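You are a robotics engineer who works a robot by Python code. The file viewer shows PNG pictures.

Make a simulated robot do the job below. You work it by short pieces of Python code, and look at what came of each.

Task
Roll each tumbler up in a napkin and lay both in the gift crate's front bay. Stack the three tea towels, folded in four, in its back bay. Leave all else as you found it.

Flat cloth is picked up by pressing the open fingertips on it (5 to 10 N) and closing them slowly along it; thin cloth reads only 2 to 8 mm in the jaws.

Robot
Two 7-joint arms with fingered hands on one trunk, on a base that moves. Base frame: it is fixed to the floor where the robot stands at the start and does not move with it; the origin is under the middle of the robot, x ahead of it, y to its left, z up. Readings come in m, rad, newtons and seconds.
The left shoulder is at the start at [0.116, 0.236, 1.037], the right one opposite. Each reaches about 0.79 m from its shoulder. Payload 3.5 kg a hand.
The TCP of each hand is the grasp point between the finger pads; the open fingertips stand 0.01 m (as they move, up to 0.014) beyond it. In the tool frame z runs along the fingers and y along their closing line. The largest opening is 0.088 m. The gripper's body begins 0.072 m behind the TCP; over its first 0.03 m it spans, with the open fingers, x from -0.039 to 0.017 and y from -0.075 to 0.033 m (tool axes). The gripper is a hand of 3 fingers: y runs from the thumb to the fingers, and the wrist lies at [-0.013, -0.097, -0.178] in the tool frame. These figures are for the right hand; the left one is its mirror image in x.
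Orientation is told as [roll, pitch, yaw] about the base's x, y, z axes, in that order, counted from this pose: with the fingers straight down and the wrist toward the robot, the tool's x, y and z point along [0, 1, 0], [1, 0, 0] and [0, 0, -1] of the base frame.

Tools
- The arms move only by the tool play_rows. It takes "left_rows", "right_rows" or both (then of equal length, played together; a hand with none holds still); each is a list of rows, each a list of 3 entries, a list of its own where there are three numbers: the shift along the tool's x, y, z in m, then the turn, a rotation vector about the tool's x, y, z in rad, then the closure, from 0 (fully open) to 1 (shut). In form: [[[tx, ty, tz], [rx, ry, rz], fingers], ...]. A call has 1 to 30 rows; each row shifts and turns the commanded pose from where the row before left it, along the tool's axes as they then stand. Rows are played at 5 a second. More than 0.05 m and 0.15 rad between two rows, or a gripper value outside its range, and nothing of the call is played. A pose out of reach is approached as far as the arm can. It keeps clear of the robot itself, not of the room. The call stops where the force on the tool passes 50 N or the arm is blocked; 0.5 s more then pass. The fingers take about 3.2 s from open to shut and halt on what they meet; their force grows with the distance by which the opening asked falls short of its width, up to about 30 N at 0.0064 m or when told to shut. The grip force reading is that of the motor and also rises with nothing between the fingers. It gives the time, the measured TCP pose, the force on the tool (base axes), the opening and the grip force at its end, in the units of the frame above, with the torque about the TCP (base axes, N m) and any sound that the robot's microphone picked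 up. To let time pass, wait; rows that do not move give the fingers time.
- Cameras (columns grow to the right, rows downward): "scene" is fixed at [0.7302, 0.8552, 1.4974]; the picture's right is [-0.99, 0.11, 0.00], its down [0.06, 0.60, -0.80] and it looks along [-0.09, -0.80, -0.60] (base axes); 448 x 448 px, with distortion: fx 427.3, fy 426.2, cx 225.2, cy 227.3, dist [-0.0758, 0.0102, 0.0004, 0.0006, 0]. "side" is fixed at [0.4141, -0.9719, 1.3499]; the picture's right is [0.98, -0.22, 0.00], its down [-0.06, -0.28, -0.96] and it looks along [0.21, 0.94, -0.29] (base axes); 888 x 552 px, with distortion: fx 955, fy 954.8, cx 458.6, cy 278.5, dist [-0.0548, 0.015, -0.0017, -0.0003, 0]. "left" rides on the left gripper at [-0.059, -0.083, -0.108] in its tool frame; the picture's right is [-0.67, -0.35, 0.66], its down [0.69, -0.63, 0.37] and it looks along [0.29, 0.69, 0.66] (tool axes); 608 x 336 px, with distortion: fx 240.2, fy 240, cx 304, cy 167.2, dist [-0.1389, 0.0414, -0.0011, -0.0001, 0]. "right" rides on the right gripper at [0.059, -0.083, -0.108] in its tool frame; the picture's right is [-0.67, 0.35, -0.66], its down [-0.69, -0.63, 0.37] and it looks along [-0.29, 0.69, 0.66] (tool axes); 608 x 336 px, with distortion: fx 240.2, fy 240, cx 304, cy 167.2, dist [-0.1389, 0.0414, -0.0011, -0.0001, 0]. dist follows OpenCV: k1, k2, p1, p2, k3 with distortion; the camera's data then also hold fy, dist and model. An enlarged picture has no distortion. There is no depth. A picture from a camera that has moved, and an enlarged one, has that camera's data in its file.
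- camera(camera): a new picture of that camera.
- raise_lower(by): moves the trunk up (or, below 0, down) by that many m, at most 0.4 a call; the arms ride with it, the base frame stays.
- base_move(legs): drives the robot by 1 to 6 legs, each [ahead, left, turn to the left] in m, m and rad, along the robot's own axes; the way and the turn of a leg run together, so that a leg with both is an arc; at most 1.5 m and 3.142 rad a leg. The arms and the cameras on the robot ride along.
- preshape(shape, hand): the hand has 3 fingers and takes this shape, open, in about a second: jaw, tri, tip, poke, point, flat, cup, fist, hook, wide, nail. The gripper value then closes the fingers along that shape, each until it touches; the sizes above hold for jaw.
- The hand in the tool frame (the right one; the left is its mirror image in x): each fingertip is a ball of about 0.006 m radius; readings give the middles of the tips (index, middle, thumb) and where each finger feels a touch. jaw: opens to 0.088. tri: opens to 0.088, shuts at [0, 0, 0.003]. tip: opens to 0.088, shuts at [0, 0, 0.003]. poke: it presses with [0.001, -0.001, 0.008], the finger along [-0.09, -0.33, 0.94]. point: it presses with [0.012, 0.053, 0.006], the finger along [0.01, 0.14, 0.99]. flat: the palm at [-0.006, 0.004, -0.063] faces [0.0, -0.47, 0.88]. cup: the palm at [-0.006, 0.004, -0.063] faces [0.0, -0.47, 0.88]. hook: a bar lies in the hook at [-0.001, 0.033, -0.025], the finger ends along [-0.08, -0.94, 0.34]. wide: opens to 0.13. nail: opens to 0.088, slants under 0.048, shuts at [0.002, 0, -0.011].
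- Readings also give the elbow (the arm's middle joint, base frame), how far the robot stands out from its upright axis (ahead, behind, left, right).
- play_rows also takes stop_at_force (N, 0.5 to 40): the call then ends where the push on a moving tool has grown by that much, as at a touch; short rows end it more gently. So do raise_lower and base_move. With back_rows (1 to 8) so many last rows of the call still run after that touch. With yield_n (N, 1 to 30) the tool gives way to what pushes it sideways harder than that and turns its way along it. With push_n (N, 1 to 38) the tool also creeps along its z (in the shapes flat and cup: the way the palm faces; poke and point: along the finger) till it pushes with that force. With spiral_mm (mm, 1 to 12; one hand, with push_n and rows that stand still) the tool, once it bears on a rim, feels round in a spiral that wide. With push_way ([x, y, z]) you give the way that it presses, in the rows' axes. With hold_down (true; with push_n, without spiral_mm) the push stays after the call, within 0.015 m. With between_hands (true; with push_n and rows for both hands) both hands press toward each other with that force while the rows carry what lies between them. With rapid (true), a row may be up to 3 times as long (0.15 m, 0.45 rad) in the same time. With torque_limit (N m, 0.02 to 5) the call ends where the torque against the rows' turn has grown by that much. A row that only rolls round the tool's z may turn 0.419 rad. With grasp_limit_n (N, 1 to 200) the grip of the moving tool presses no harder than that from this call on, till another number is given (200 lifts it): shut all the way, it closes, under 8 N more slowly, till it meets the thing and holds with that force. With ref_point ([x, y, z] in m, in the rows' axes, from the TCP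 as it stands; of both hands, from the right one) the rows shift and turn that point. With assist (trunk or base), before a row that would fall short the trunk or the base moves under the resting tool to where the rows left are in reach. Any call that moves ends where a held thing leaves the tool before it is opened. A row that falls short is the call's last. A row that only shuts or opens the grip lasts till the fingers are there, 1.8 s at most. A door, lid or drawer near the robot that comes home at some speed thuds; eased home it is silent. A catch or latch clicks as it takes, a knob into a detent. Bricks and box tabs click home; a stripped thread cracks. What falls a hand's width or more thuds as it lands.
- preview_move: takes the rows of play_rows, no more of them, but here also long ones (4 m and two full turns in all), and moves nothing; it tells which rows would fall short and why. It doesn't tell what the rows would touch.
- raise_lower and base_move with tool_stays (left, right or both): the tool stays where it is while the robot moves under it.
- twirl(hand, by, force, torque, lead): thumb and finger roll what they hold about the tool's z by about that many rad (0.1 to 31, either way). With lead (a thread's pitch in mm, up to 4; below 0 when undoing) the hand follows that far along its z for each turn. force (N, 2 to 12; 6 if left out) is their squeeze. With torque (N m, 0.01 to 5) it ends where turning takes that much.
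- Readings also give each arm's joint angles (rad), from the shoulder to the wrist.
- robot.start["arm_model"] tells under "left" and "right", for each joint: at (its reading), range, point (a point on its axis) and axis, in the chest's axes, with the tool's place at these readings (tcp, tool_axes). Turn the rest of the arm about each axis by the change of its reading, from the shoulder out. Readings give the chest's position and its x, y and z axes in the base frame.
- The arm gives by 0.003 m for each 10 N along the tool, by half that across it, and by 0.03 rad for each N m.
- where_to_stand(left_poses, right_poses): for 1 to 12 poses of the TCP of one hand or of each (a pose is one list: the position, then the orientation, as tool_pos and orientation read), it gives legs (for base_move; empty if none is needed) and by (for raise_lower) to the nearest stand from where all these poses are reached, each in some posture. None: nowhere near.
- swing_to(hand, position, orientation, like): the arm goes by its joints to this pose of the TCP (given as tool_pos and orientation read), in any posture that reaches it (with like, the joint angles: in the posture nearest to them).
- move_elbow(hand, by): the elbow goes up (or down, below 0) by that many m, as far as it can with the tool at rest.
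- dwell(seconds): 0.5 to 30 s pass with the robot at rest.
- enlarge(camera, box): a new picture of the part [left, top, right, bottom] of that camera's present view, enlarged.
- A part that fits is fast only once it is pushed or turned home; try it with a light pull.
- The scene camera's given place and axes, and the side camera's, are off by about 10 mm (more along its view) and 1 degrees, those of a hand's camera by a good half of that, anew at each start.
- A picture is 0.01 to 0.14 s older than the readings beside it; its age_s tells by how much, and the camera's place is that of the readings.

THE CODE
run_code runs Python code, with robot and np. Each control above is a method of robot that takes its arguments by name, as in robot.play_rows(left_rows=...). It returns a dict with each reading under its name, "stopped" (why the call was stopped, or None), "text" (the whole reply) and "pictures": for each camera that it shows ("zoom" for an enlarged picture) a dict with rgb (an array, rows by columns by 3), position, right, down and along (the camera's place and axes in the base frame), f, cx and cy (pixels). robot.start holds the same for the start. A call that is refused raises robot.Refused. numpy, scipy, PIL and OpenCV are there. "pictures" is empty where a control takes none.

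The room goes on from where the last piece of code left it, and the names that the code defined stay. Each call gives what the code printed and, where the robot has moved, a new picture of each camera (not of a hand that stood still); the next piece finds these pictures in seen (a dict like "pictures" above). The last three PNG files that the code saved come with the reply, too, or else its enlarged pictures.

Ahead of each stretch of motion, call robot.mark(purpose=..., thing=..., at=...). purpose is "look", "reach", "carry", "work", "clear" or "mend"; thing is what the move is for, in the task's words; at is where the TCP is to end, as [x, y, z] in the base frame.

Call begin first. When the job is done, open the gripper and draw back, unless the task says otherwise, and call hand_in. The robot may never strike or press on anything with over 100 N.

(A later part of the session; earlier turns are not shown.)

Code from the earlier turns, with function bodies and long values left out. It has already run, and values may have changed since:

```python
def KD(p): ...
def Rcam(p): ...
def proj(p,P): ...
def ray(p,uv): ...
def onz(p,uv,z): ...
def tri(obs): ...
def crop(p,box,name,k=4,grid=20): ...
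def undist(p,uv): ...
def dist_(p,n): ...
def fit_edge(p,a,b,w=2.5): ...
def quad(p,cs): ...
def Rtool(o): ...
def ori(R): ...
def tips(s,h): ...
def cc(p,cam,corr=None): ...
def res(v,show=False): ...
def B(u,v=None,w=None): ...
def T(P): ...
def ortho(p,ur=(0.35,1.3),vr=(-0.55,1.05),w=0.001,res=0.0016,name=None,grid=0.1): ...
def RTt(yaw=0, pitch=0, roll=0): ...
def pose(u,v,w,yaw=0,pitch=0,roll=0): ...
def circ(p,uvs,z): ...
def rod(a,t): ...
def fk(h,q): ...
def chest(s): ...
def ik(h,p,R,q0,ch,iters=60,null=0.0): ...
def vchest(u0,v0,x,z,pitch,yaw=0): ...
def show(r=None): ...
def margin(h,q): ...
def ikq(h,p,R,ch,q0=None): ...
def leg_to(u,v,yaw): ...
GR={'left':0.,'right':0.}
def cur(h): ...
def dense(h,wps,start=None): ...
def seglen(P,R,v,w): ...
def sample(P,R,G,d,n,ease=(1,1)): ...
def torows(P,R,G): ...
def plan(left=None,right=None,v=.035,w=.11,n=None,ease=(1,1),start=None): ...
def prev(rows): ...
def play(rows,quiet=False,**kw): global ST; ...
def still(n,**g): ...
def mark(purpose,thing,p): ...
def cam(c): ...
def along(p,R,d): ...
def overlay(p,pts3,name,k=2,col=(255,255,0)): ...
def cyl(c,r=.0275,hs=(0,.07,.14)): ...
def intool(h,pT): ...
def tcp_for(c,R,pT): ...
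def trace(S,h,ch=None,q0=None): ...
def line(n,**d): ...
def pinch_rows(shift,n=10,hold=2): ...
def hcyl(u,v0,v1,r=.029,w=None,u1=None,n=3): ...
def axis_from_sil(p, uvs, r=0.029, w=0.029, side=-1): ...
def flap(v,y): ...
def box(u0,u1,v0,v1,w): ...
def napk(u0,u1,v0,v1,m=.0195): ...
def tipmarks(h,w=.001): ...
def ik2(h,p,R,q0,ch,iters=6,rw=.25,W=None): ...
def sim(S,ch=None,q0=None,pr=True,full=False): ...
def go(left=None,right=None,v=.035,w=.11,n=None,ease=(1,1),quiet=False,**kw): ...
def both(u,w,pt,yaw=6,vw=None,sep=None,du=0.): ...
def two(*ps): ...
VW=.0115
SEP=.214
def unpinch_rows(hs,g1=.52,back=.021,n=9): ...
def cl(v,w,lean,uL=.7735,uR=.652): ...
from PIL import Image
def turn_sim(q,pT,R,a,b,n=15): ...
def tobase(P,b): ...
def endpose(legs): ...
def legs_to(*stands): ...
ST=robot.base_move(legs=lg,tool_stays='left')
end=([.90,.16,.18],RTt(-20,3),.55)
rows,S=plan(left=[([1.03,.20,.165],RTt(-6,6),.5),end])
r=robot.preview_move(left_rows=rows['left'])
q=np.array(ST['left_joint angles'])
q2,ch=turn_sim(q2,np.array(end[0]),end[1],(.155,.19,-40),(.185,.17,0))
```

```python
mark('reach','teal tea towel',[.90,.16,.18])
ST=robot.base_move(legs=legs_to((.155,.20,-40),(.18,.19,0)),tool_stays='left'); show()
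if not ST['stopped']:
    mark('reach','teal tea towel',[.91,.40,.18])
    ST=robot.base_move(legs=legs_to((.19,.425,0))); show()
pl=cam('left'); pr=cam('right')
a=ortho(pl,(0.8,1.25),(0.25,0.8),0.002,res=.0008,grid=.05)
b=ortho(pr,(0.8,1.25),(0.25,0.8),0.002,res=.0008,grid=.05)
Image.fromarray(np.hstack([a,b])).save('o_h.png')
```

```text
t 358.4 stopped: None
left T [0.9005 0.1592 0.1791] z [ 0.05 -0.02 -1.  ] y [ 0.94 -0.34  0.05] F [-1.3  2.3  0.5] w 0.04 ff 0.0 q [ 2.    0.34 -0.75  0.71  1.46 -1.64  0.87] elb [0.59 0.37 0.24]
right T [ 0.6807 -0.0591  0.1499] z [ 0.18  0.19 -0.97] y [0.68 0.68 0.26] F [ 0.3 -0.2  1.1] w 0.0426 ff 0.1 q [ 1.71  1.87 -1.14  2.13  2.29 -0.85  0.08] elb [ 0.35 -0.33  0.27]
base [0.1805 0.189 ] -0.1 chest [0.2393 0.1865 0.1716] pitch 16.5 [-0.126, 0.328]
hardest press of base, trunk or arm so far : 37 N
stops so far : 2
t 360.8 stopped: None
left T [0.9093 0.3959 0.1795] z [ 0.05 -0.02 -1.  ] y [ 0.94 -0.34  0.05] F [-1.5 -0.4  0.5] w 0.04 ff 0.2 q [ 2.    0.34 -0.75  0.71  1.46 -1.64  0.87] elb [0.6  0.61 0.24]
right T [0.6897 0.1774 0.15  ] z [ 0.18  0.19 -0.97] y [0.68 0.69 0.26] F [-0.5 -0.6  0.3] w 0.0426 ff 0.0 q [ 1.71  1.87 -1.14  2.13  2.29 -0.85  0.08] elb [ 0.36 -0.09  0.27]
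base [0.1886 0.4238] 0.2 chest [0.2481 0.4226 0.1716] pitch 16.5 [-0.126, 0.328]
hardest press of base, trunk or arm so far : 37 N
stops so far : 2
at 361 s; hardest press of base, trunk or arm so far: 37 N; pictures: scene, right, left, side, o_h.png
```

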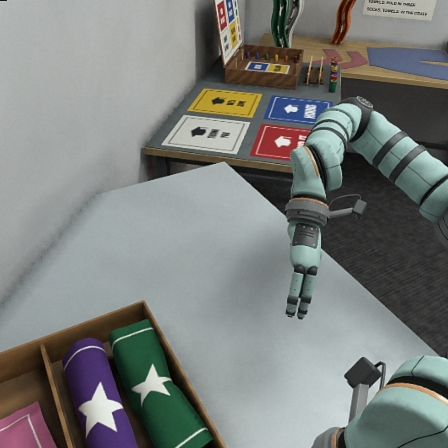

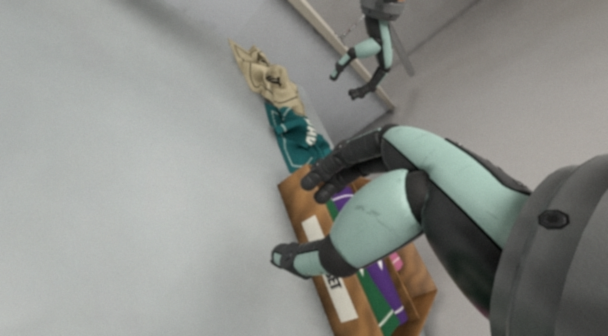

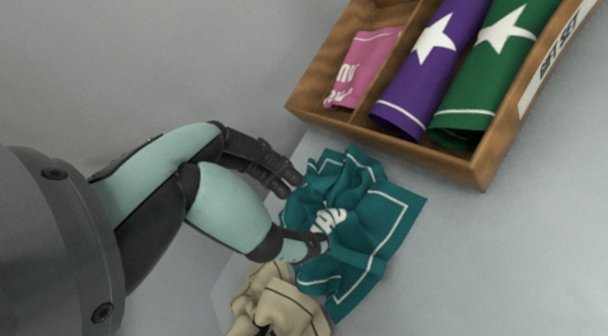

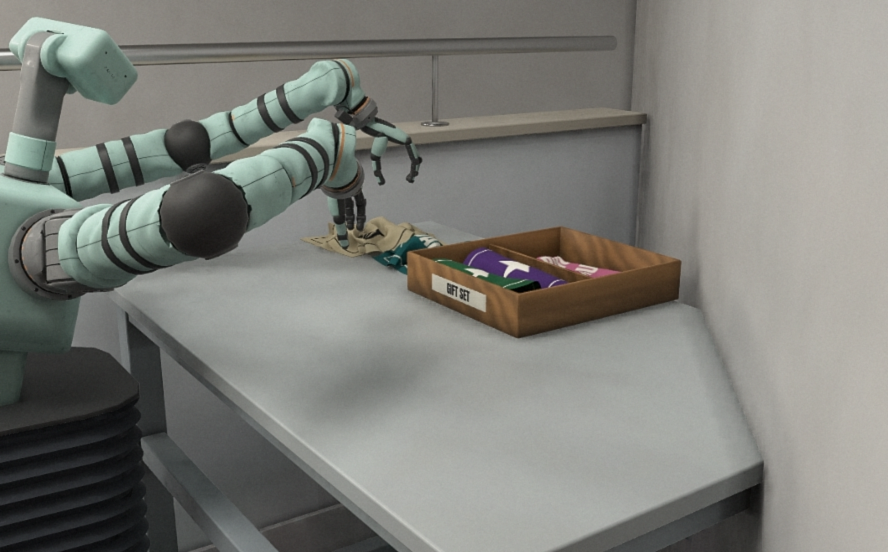

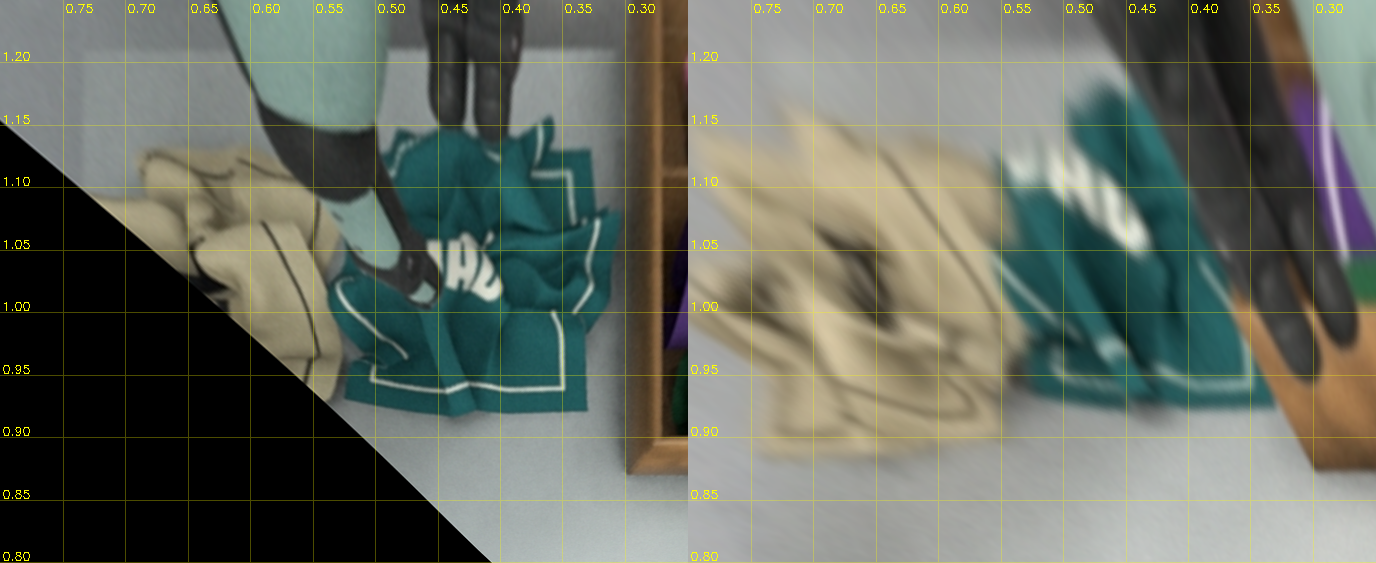

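```python
z=cc(robot.enlarge(camera='left',box=[270,150,450,336])['pictures']['zoom'],'left')
Image.fromarray(z['rgb']).resize((z['rgb'].shape[1]*2,z['rgb'].shape[0]*2)).save('a_l.png')
ortho(z,(0.88,1.08),(0.28,0.60),0.002,res=.0003,grid=.02,name='o_l.png');
z2=cc(robot.enlarge(camera='right',box=[235,70,345,190])['pictures']['zoom'],'right')
Image.fromarray(z2['rgb']).resize((z2['rgb'].shape[1]*2,z2['rgb'].shape[0]*2)).save('a_r.png')
print(VW,SEP)
```

```text
0.0115 0.214
at 361 s; hardest press of base, trunk or arm so far: 37 N; pictures: a_l.png, o_l.png, a_r.png
```

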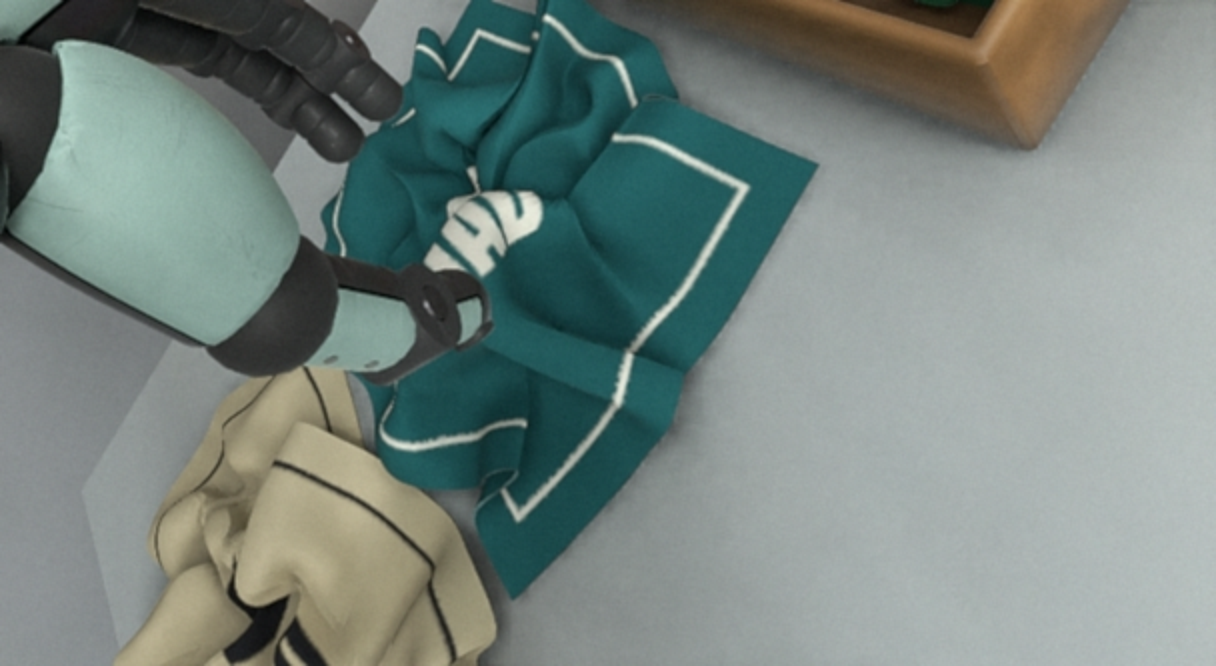

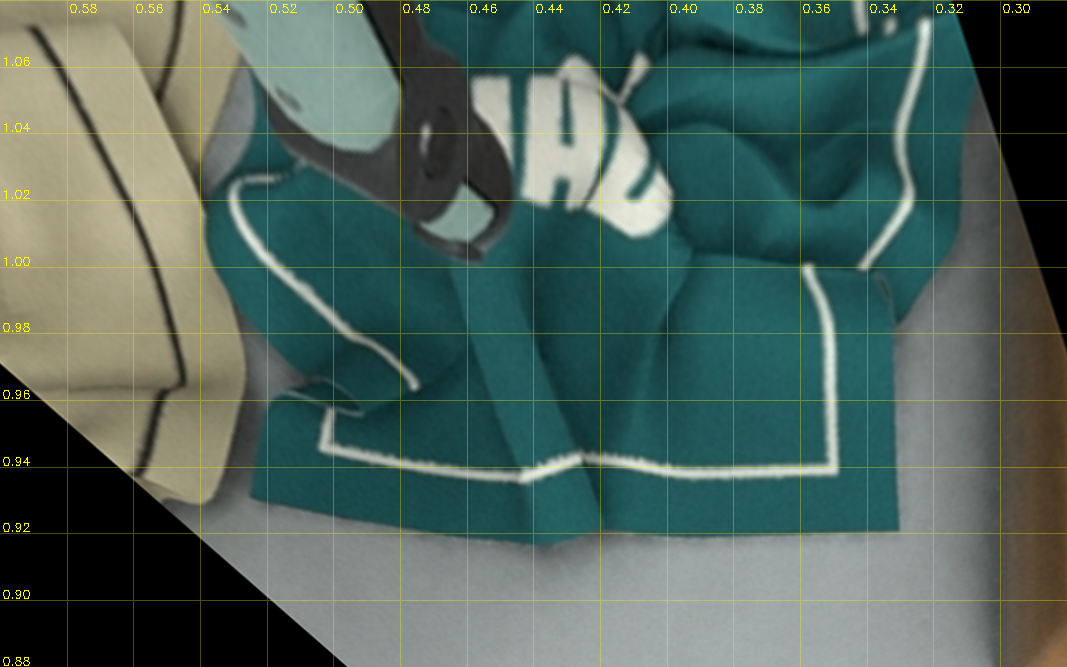

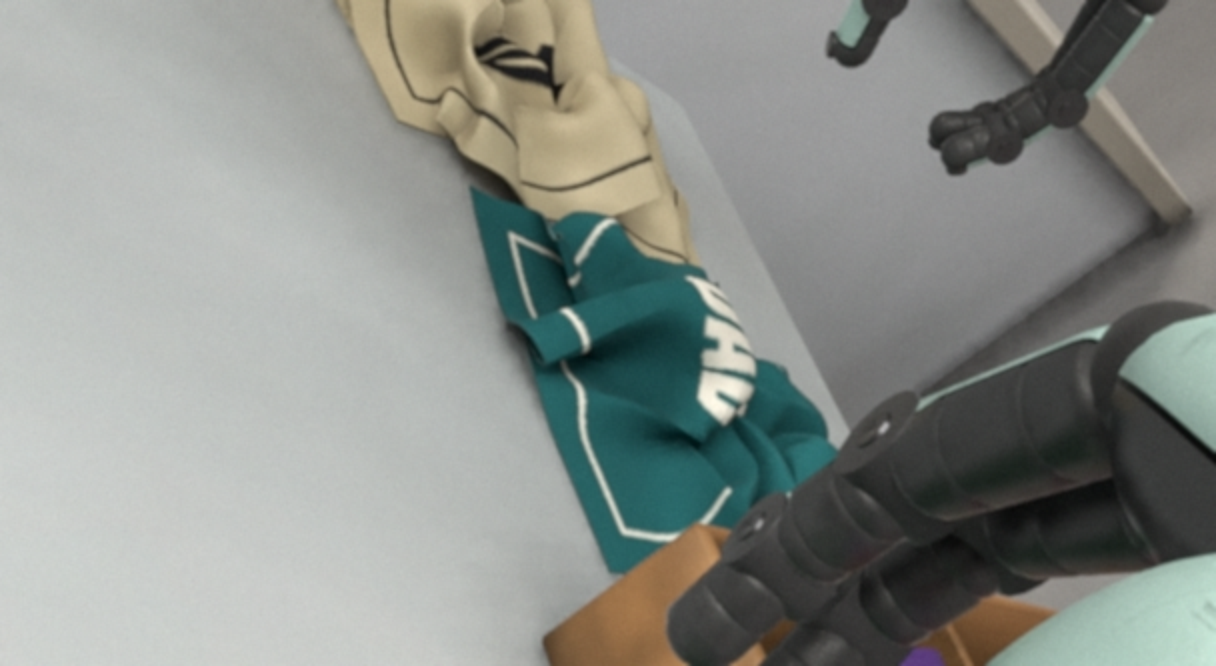

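```python
L=[([.945,.48,.11],RTt(-6,14),.45),([.970,.504,.05],RTt(0,20),.4)]
Rr=[([.84,.325,.135],RTt(14,6),.56),([.945,.353,.085],RTt(2,1),.58),([.957,.353,.045],RTt(0,.3),.58)]
rows,S=plan(left=L,right=Rr,v=.03); sim(S)
r=robot.preview_move(left_rows=rows['left'],right_rows=rows['right']); print(r['text'][:100])
mark('reach','teal tea towel',[.957,.353,.045])
if sim.ok and 'every row' in r['text']: play(rows)
pl=cam('left'); pr=cam('right')
a=ortho(pl,(0.88,1.06),(0.42,0.58),0.002,res=.0003,grid=.02)
b=ortho(pr,(0.88,1.06),(0.29,0.45),0.002,res=.0003,grid=.02)
Image.fromarray(np.hstack([a,b])).save('o_h.png')
print(T(tips(ST,'left')).round(4),T(tips(ST,'right')).round(4))
```

```text
left ok n 15 err 0.000 margin 0.68 min|j6| 1.31 low elbow [0.6  0.7  0.13] q [ 1.6   0.57 -0.9   1.14  0.89 -1.31  1.3 ]
right ok n 15 err 0.000 margin 0.39 min|j6| 0.86 low elbow [0.61 0.19 0.21] q [ 1.94  0.5  -1.4   0.72  1.66 -1.28  1.09]
every row is in reach
left fingertips at the last pose, as now bent (base frame): [[0.722, 0.849, 0.
t 364.9 stopped: None
left T [0.9694 0.5064 0.0496] z [ 0.34 -0.   -0.94] y [ 0.94 -0.    0.34] F [-0.8 -0.4  2. ] w 0.0516 ff 0.0 q [ 1.59  0.57 -0.87  1.15  0.88 -1.33  1.29] elb [0.6  0.71 0.13]
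right T [0.9577 0.3525 0.0449] z [ 0. -0. -1.] y [1. 0. 0.] F [ 1.3 -0.8  1.6] w 0.038 ff 0.0 q [ 1.93  0.5  -1.38  0.73  1.64 -1.28  1.09] elb [0.61 0.19 0.21]
base [0.1886 0.4236] 0.2 chest [0.2493 0.4243 0.1719] pitch 16.5 [-0.126, 0.328]
left joints allow a turn about the tool's z of : [1.222, -0.524]
right joints allow a turn about the tool's z of : [0.349, -0.698]
hardest press of base, trunk or arm so far : 37 N
stops so far : 2
[[1.0005 0.501  0.0574]
 [1.0009 0.5152 0.057 ]
 [0.9404 0.5069 0.0364]] [[0.9817 0.3578 0.0423]
 [0.9825 0.3427 0.0417]
 [0.9318 0.3525 0.0416]]
at 365 s; hardest press of base, trunk or arm so far: 37 N; pictures: scene, right, left, side, o_h.png
```

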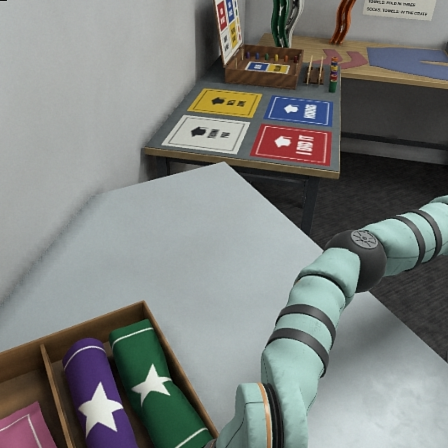

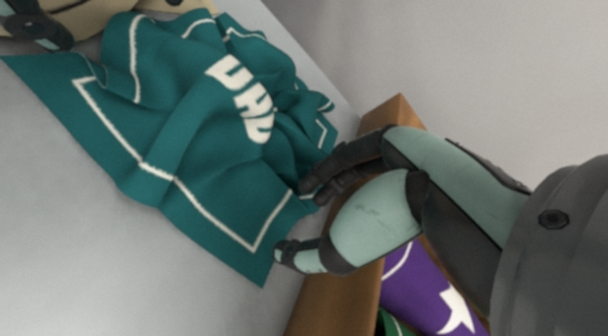

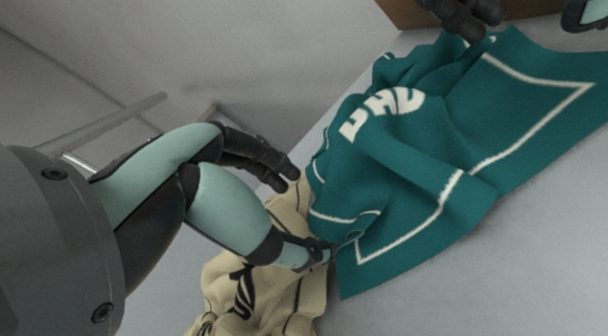

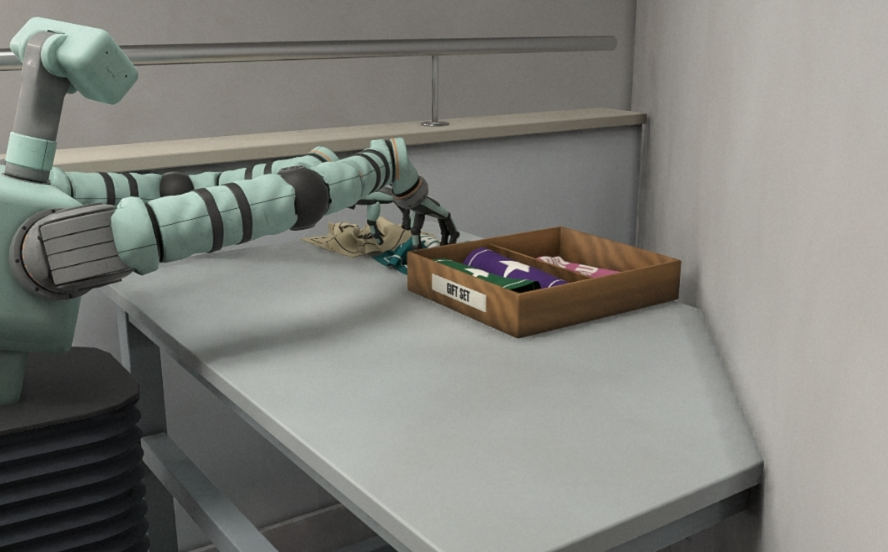

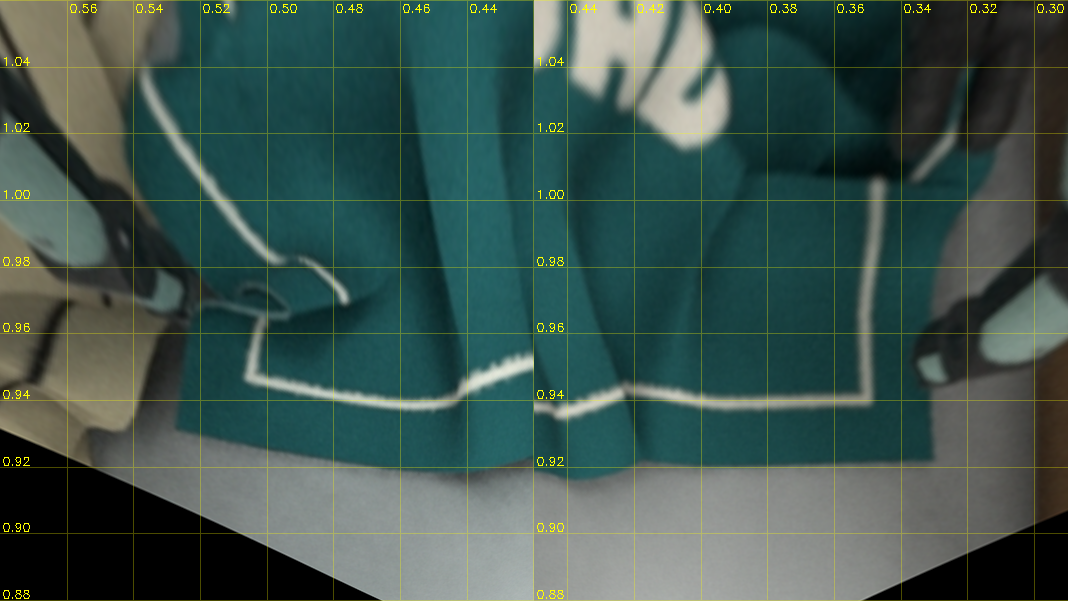

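```python
mark('reach','teal tea towel',[.957,.353,.0135])
go(left=[([.9675,.506,.0245],RTt(0,20),.4)],right=[([.957,.3528,.013],RTt(0,.3),.58)],v=.014,quiet=True)
mark('work','teal tea towel',[.92,.51,.022])
r=still(5,left=.4,right=.58); r2=line(6,left=[-.046,.004,0],right=[0,0,0])
play({h:r[h]+r2[h] for h in r},push_n=7)
pl=cam('left'); pr=cam('right')
a=ortho(pl,(0.85,1.03),(0.42,0.58),0.002,res=.0003,grid=.02)
b=ortho(pr,(0.85,1.03),(0.29,0.45),0.002,res=.0003,grid=.02)
Image.fromarray(np.hstack([a,b])).save('o_h.png')
print(T(tips(ST,'left')).round(4),T(tips(ST,'right')).round(4))
```

```text
t 368.9 stopped: None
left T [0.9238 0.5099 0.021 ] z [ 0.34 -0.   -0.94] y [0.94 0.01 0.34] F [ 2.4  0.1 16.3] w 0.0513 ff 0.0 q [ 1.47  0.65 -0.89  1.42  0.85 -1.45  1.47] elb [0.59 0.74 0.1 ]
right T [0.9561 0.3529 0.0119] z [ 0.01 -0.   -1.  ] y [1.   0.   0.01] F [ 1.4 -0.5  7. ] w 0.0377 ff 0.0 q [ 1.87  0.49 -1.4   0.74  1.58 -1.22  1.11] elb [0.61 0.19 0.2 ]
base [0.1886 0.4236] 0.2 chest [0.2461 0.4239 0.1725] pitch 16.3 [-0.126, 0.328]
left joints allow a turn about the tool's z of : [1.745, -0.873]
right joints allow a turn about the tool's z of : [0.524, -0.698]
hardest press of base, trunk or arm so far : 37 N
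stops so far : 2
[[0.955  0.505  0.029 ]
 [0.9551 0.5192 0.0285]
 [0.8977 0.5094 0.0084]] [[0.9801 0.3582 0.0095]
 [0.9818 0.3438 0.0092]
 [0.9302 0.353  0.0084]]
at 369 s; hardest press of base, trunk or arm so far: 37 N; pictures: scene, right, left, side, o_h.png
```

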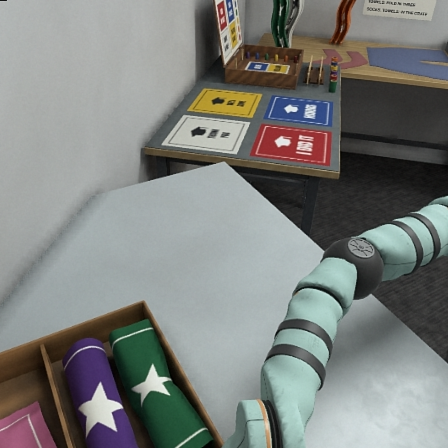

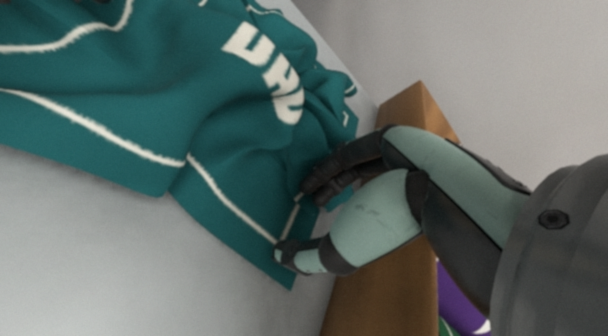

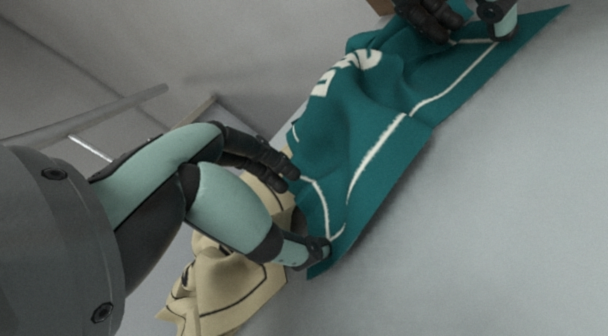

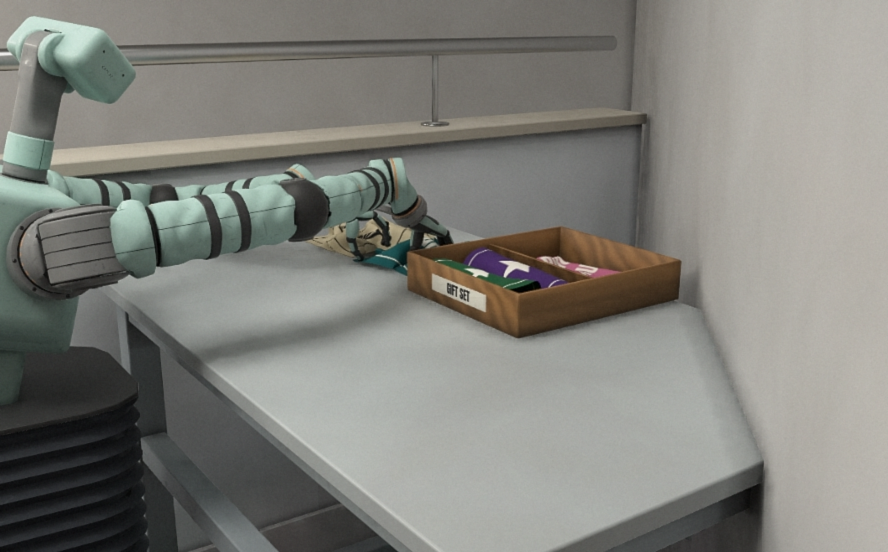

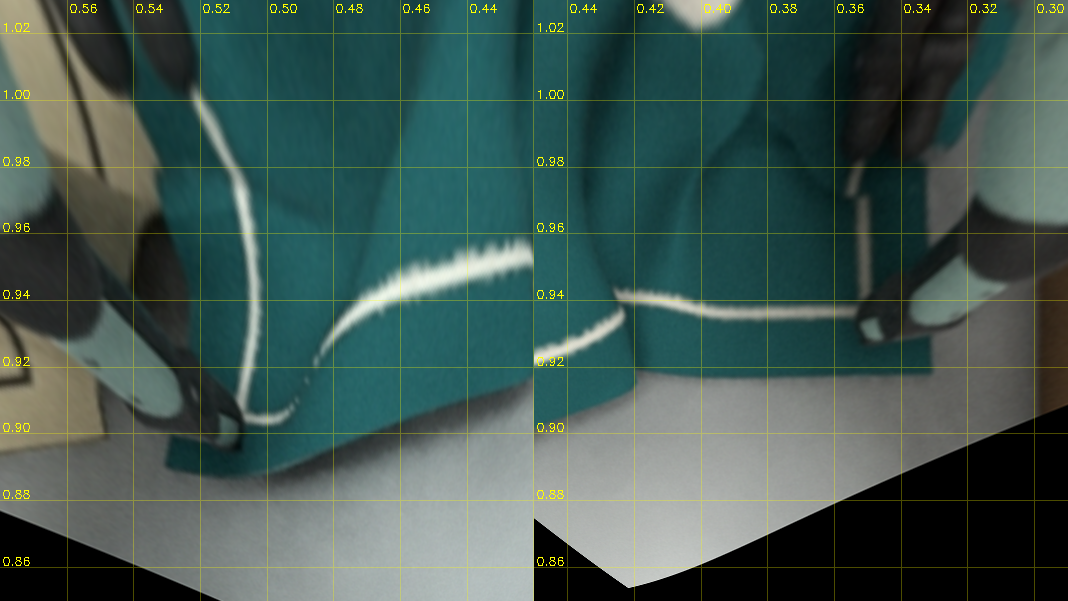

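```python
mark('work','teal tea towel',[.9235,.51,.012])
rows,S=plan(left=[([.9238,.5097,.0142],RTt(0,1),.58)],n=7); sim(S)
rows['right']=still(7,right=.58)['right']
r=still(4,left=.58,right=.58)
for x in r['left']: x[2]=.58
play({h:rows[h]+r[h] for h in r},push_n=9)
print(T(tips(ST,'left')).round(4),T(tips(ST,'right')).round(4))
```

```text
left ok n 7 err 0.000 margin 0.95 min|j6| 1.45 low elbow [0.59 0.74 0.1 ] q [ 1.6   0.55 -0.84  1.09  1.24 -1.59  1.25]
STOPPED stopped in row 9 (left hand): the held thing left the tool; the commanded pose is now the measured one
t 371.4 stopped: stopped in row 9 (left hand): the held thing left the tool; the commanded pose is now the measured one
left T [0.9244 0.5102 0.0108] z [ 0.02  0.   -1.  ] y [ 1.   -0.    0.02] F [-2.4 -0.5  4.6] w 0.0406 ff 0.0 q [ 1.59  0.55 -0.84  1.1   1.23 -1.6   1.25] elb [0.6  0.7  0.13]
right T [0.9574 0.3528 0.0122] z [ 0.01 -0.   -1.  ] y [1.   0.   0.01] F [-0.1 -0.1  3.5] w 0.0377 ff 0.2 q [ 1.87  0.5  -1.4   0.76  1.57 -1.22  1.12] elb [0.61 0.19 0.2 ]
base [0.1886 0.4236] 0.2 chest [0.2484 0.4243 0.1721] pitch 16.5 [-0.127, 0.328]
left_mean force : [-1.5, -0.92, 2.71]
right_mean force : [0.37, -0.12, 9.25]
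left joints allow a turn about the tool's z of : [1.047, -0.873]
right joints allow a turn about the tool's z of : [0.524, -0.698]
hardest press of base, trunk or arm so far : 37 N
stops so far : 2
stopped in row 9 (left hand) : the held thing left the tool; the commanded pose is now the measured one
[[0.9514 0.5055 0.0084]
 [0.9502 0.5192 0.0086]
 [0.8973 0.5094 0.0081]] [[0.9814 0.3582 0.0098]
 [0.9829 0.3437 0.0085]
 [0.9315 0.3528 0.0086]]
at 371 s; hardest press of base, trunk or arm so far: 37 N; pictures: scene, left, side
```

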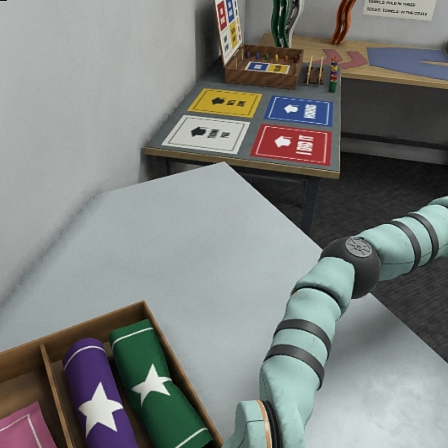

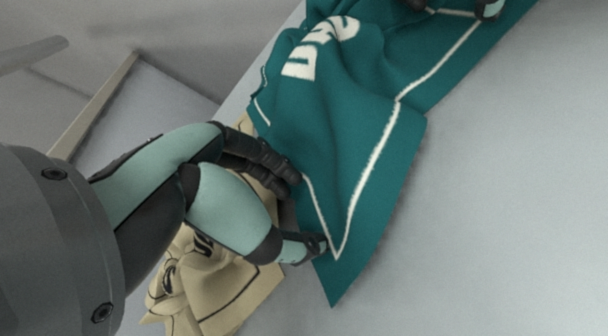

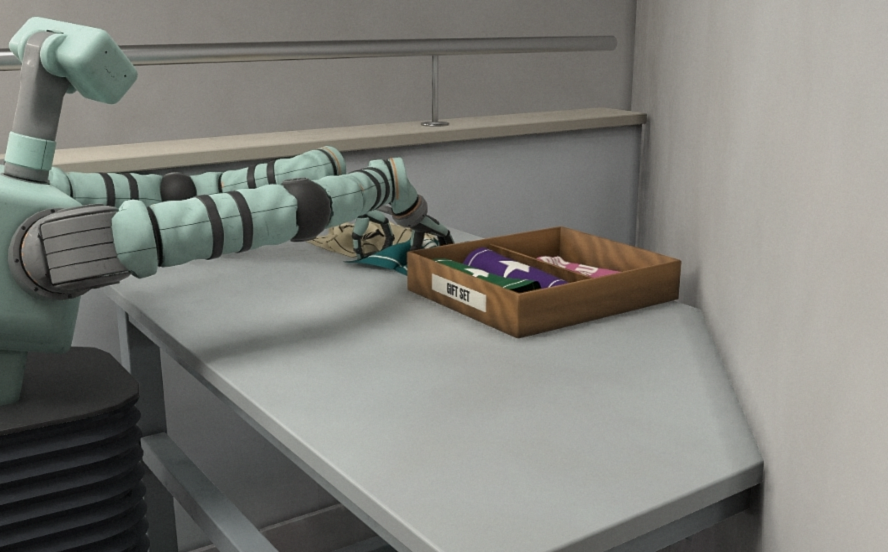

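```python
pl=cam('left'); pr=cam('right')
z=cc(robot.enlarge(camera='left',box=[250,100,450,320])['pictures']['zoom'],'left')
a=ortho(z,(0.83,1.01),(0.42,0.58),0.002,res=.0003,grid=.02)
b=ortho(pr,(0.83,1.01),(0.29,0.55),0.002,res=.0003,grid=.02)
Image.fromarray(np.hstack([a,b])).save('o_h.png')
Image.fromarray(z['rgb']).resize((z['rgb'].shape[1]*2,z['rgb'].shape[0]*2)).save('a_l.png')
zs=cc(robot.enlarge(camera='side',box=[320,195,440,285])['pictures']['zoom'],'side')
Image.fromarray(zs['rgb']).save('a_s.png')
print(GR)
```

```text
{'left': 0.58, 'right': 0.58}
at 372 s; hardest press of base, trunk or arm so far: 37 N; pictures: o_h.png, a_l.png, a_s.png
```

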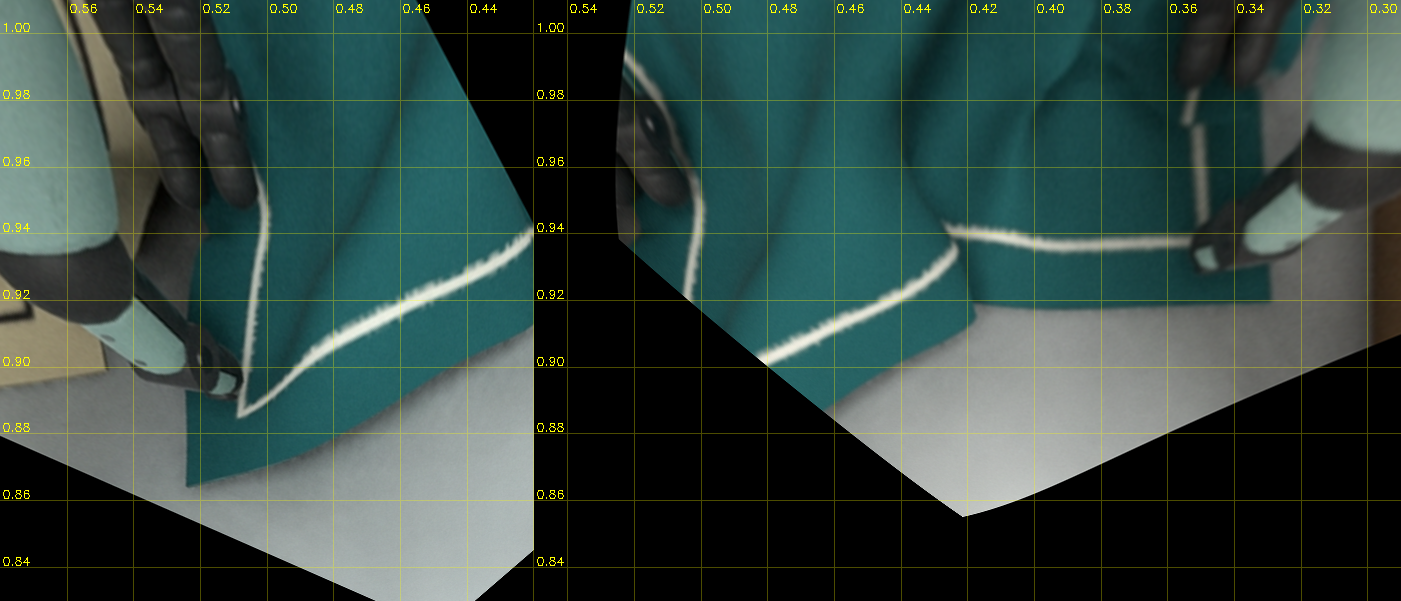

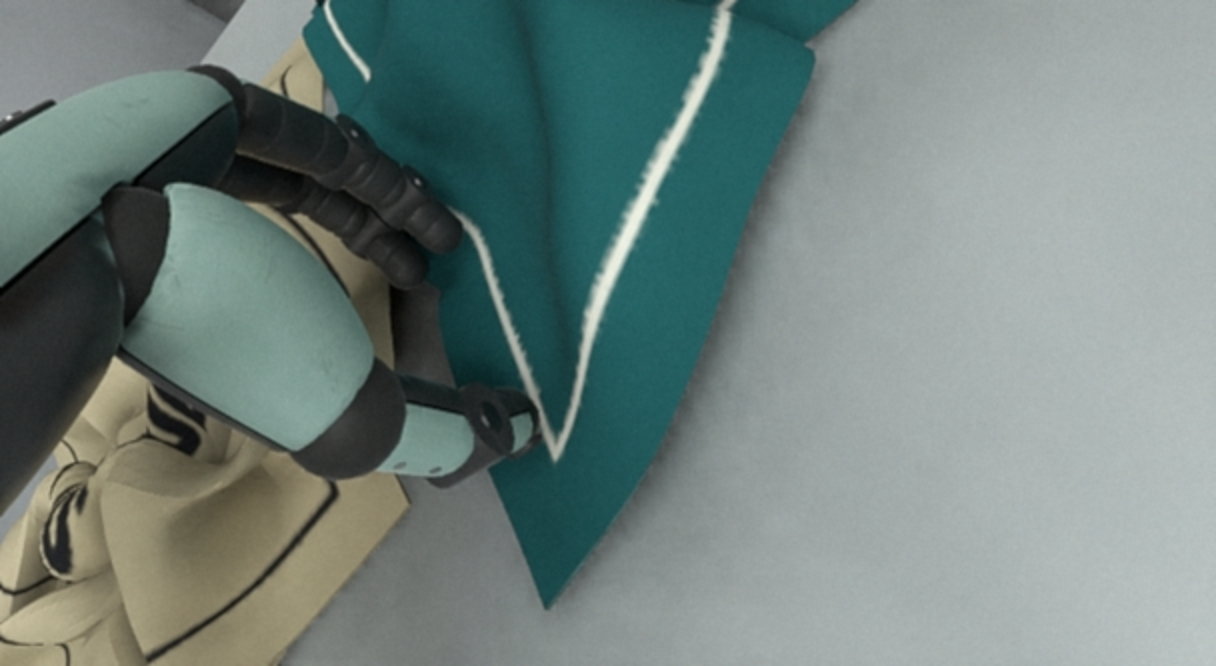

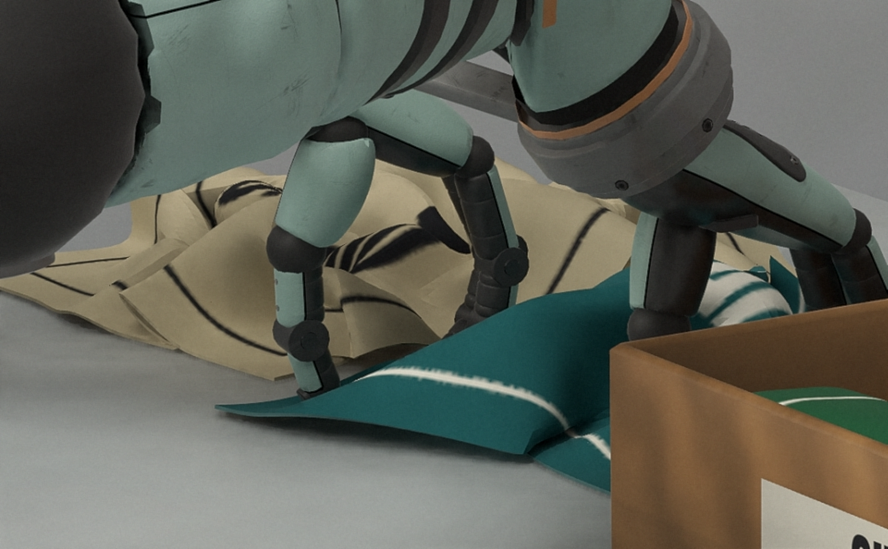

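```python
mark('mend','teal tea towel',[.9045,.504,.0115])
go(left=[([.922,.5095,.019],RTt(0,1),.58),([.908,.505,.0205],RTt(0,1),.58),([.9045,.504,.0125],RTt(0,1),.58)],v=.012,quiet=True)
play(still(6,left=.58,right=.58),push_n=9.5)
pl=cam('left'); pr=cam('right')
z=cc(robot.enlarge(camera='left',box=[250,100,450,320])['pictures']['zoom'],'left')
a=ortho(z,(0.83,1.01),(0.42,0.58),0.002,res=.0003,grid=.02)
b=ortho(pr,(0.83,1.01),(0.29,0.55),0.002,res=.0003,grid=.02)
Image.fromarray(np.hstack([a,b])).save('o_h.png')
print(T(tips(ST,'left')).round(4),T(tips(ST,'right')).round(4))
```

```text
t 374.8 stopped: None
left T [0.9034 0.5045 0.0111] z [ 0.01  0.   -1.  ] y [ 1.   -0.    0.01] F [-0.4 -0.2 10.1] w 0.0368 ff 0.0 q [ 1.56  0.57 -0.83  1.22  1.25 -1.67  1.34] elb [0.6  0.71 0.12]
right T [0.9565 0.3532 0.0113] z [ 0.02 -0.   -1.  ] y [1.   0.   0.02] F [ 2.  0. 10.] w 0.0374 ff 0.1 q [ 1.87  0.5  -1.4   0.76  1.57 -1.21  1.12] elb [0.61 0.19 0.2 ]
base [0.1886 0.4236] 0.2 chest [0.2464 0.4245 0.1724] pitch 16.3 [-0.127, 0.328]
left_mean force : [-0.6, 0.26, 8.64]
right_mean force : [2.03, 0.1, 8.09]
left joints allow a turn about the tool's z of : [1.222, -0.873]
right joints allow a turn about the tool's z of : [0.524, -0.698]
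hardest press of base, trunk or arm so far : 37 N
stops so far : 2
[[0.928  0.4999 0.0085]
 [0.9292 0.5135 0.0092]
 [0.878  0.5046 0.0088]] [[0.9806 0.3585 0.009 ]
 [0.9811 0.3433 0.0079]
 [0.9315 0.3523 0.0082]]
at 375 s; hardest press of base, trunk or arm so far: 37 N; pictures: scene, left, side, o_h.png
```

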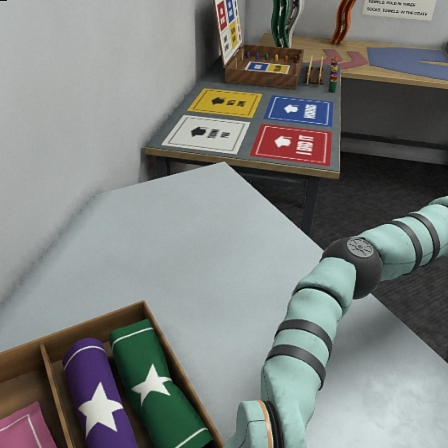

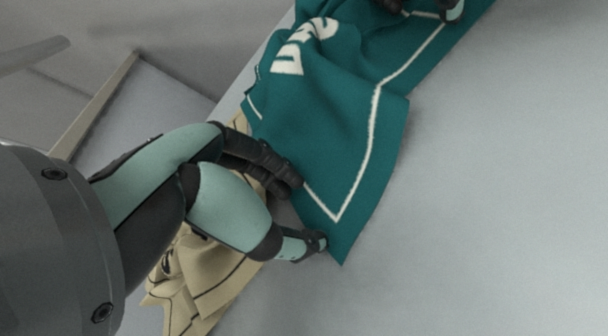

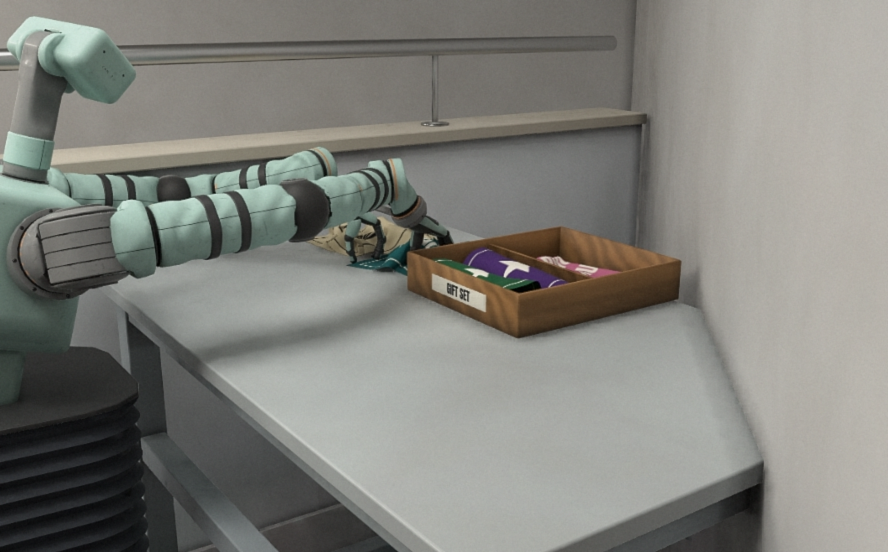

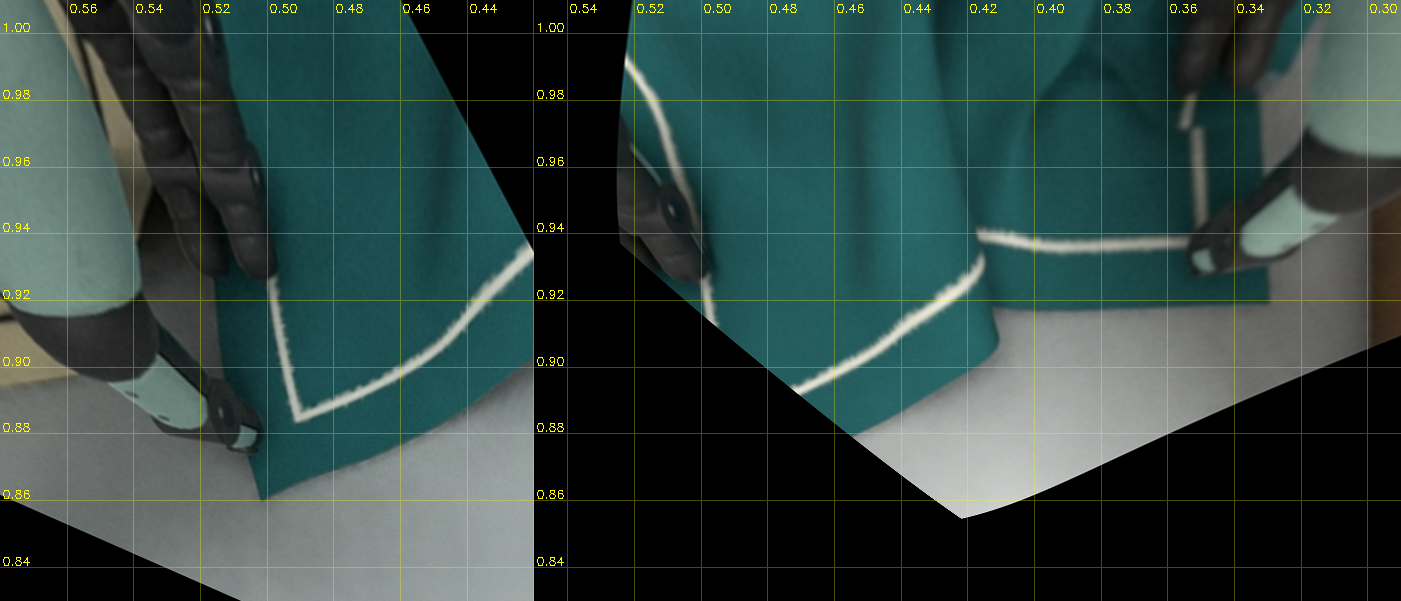

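```python
mark('mend','teal tea towel',[.900,.489,.022])
go(left=[([.9035,.5035,.021],RTt(2,1),.58),([.900,.489,.023],RTt(12,1),.58)],v=.012,quiet=True)
z=cc(robot.enlarge(camera='left',box=[250,100,450,320])['pictures']['zoom'],'left')
a=ortho(z,(0.83,1.01),(0.42,0.58),0.002,res=.0003,grid=.02,name='o_h.png')
print(T(tips(ST,'left')).round(4)); show()
```

```text
[[0.9266 0.4895 0.0168]
 [0.9241 0.5034 0.0173]
 [0.876  0.4838 0.0167]]
t 376.9 stopped: None
left T [0.9008 0.4891 0.0191] z [ 0.02 -0.   -1.  ] y [0.98 0.21 0.02] F [-1.8  0.8  2.1] w 0.0377 ff 0.0 q [ 1.61  0.5  -0.86  1.18  1.23 -1.84  1.65] elb [0.6  0.69 0.13]
right T [0.9574 0.3528 0.0112] z [ 0.02 -0.   -1.  ] y [1.   0.   0.02] F [ 2.1 -0.8  9.9] w 0.038 ff 0.1 q [ 1.87  0.5  -1.4   0.77  1.57 -1.21  1.12] elb [0.61 0.19 0.2 ]
base [0.1886 0.4236] 0.2 chest [0.2477 0.4242 0.1722] pitch 16.4 [-0.127, 0.328]
left joints allow a turn about the tool's z of : [1.571, -0.175]
hardest press of base, trunk or arm so far : 37 N
stops so far : 2
at 377 s; hardest press of base, trunk or arm so far: 37 N; pictures: scene, left, side, o_h.png
```

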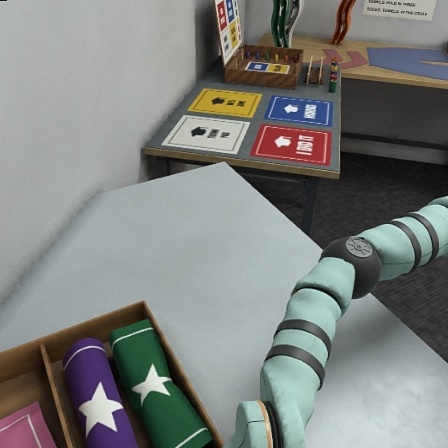

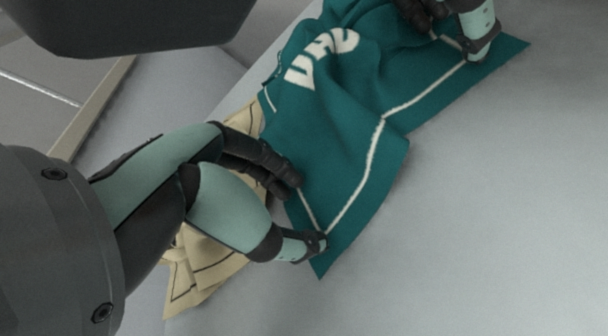

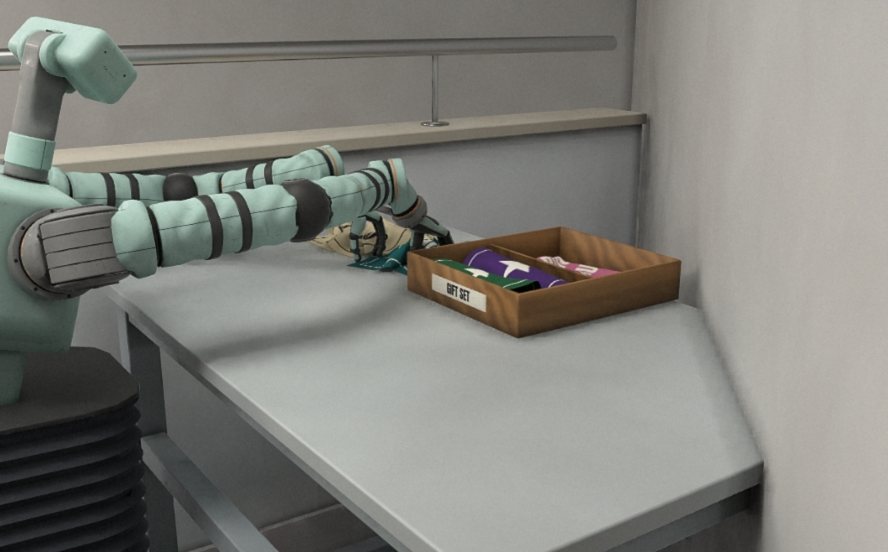

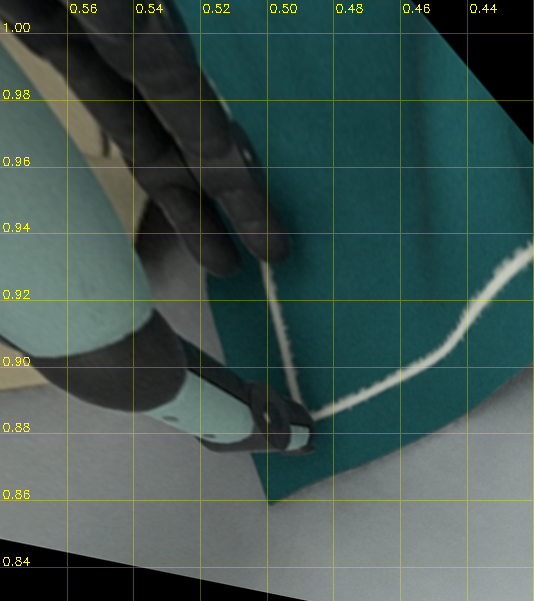

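```python
mark('reach','teal tea towel',[.9015,.4875,.0115])
play(line(3,left=[.001,-.0015,-.0065]),quiet=True)
mark('work','teal tea towel',[.9015,.4875,.0115])
r=still(5,left=.58,right=.58); r2=pinch_rows({'left':0.004,'right':0.004},n=10,hold=2)
play({h:r[h]+r2[h] for h in r},push_n=9.5)
print(T(tips(ST,'left')).round(4),T(tips(ST,'right')).round(4))
```

```text
t 384.2 stopped: None
left T [0.9059 0.4888 0.0098] z [ 0.03 -0.   -1.  ] y [0.98 0.21 0.03] F [-1.  -0.5  9.5] w 0.0038 ff 30.0 q [ 1.6   0.48 -0.86  1.14  1.19 -1.78  1.62] elb [0.6  0.68 0.13]
right T [0.9602 0.3534 0.0103] z [ 0.01 -0.   -1.  ] y [1.   0.   0.01] F [-0.7  2.   9.3] w 0.0049 ff 30.0 q [ 1.87  0.47 -1.38  0.7   1.58 -1.2   1.08] elb [0.61 0.2  0.19]
base [0.1886 0.4236] 0.2 chest [0.2458 0.4246 0.1724] pitch 16.3 [-0.127, 0.328]
left_mean force : [-1.47, -0.57, 9.4]
right_mean force : [-1.48, 0.68, 9.08]
left joints allow a turn about the tool's z of : [1.396, -0.349]
right joints allow a turn about the tool's z of : [0.349, -0.524]
hardest press of base, trunk or arm so far : 37 N
stops so far : 2
[[0.9142 0.4855 0.0077]
 [0.9062 0.4984 0.0089]
 [0.9024 0.4864 0.0087]] [[0.9671 0.3576 0.0094]
 [0.9647 0.3445 0.0098]
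 [0.9566 0.353  0.0095]]
at 384 s; hardest press of base, trunk or arm so far: 37 N; pictures: scene, right, left, side
```

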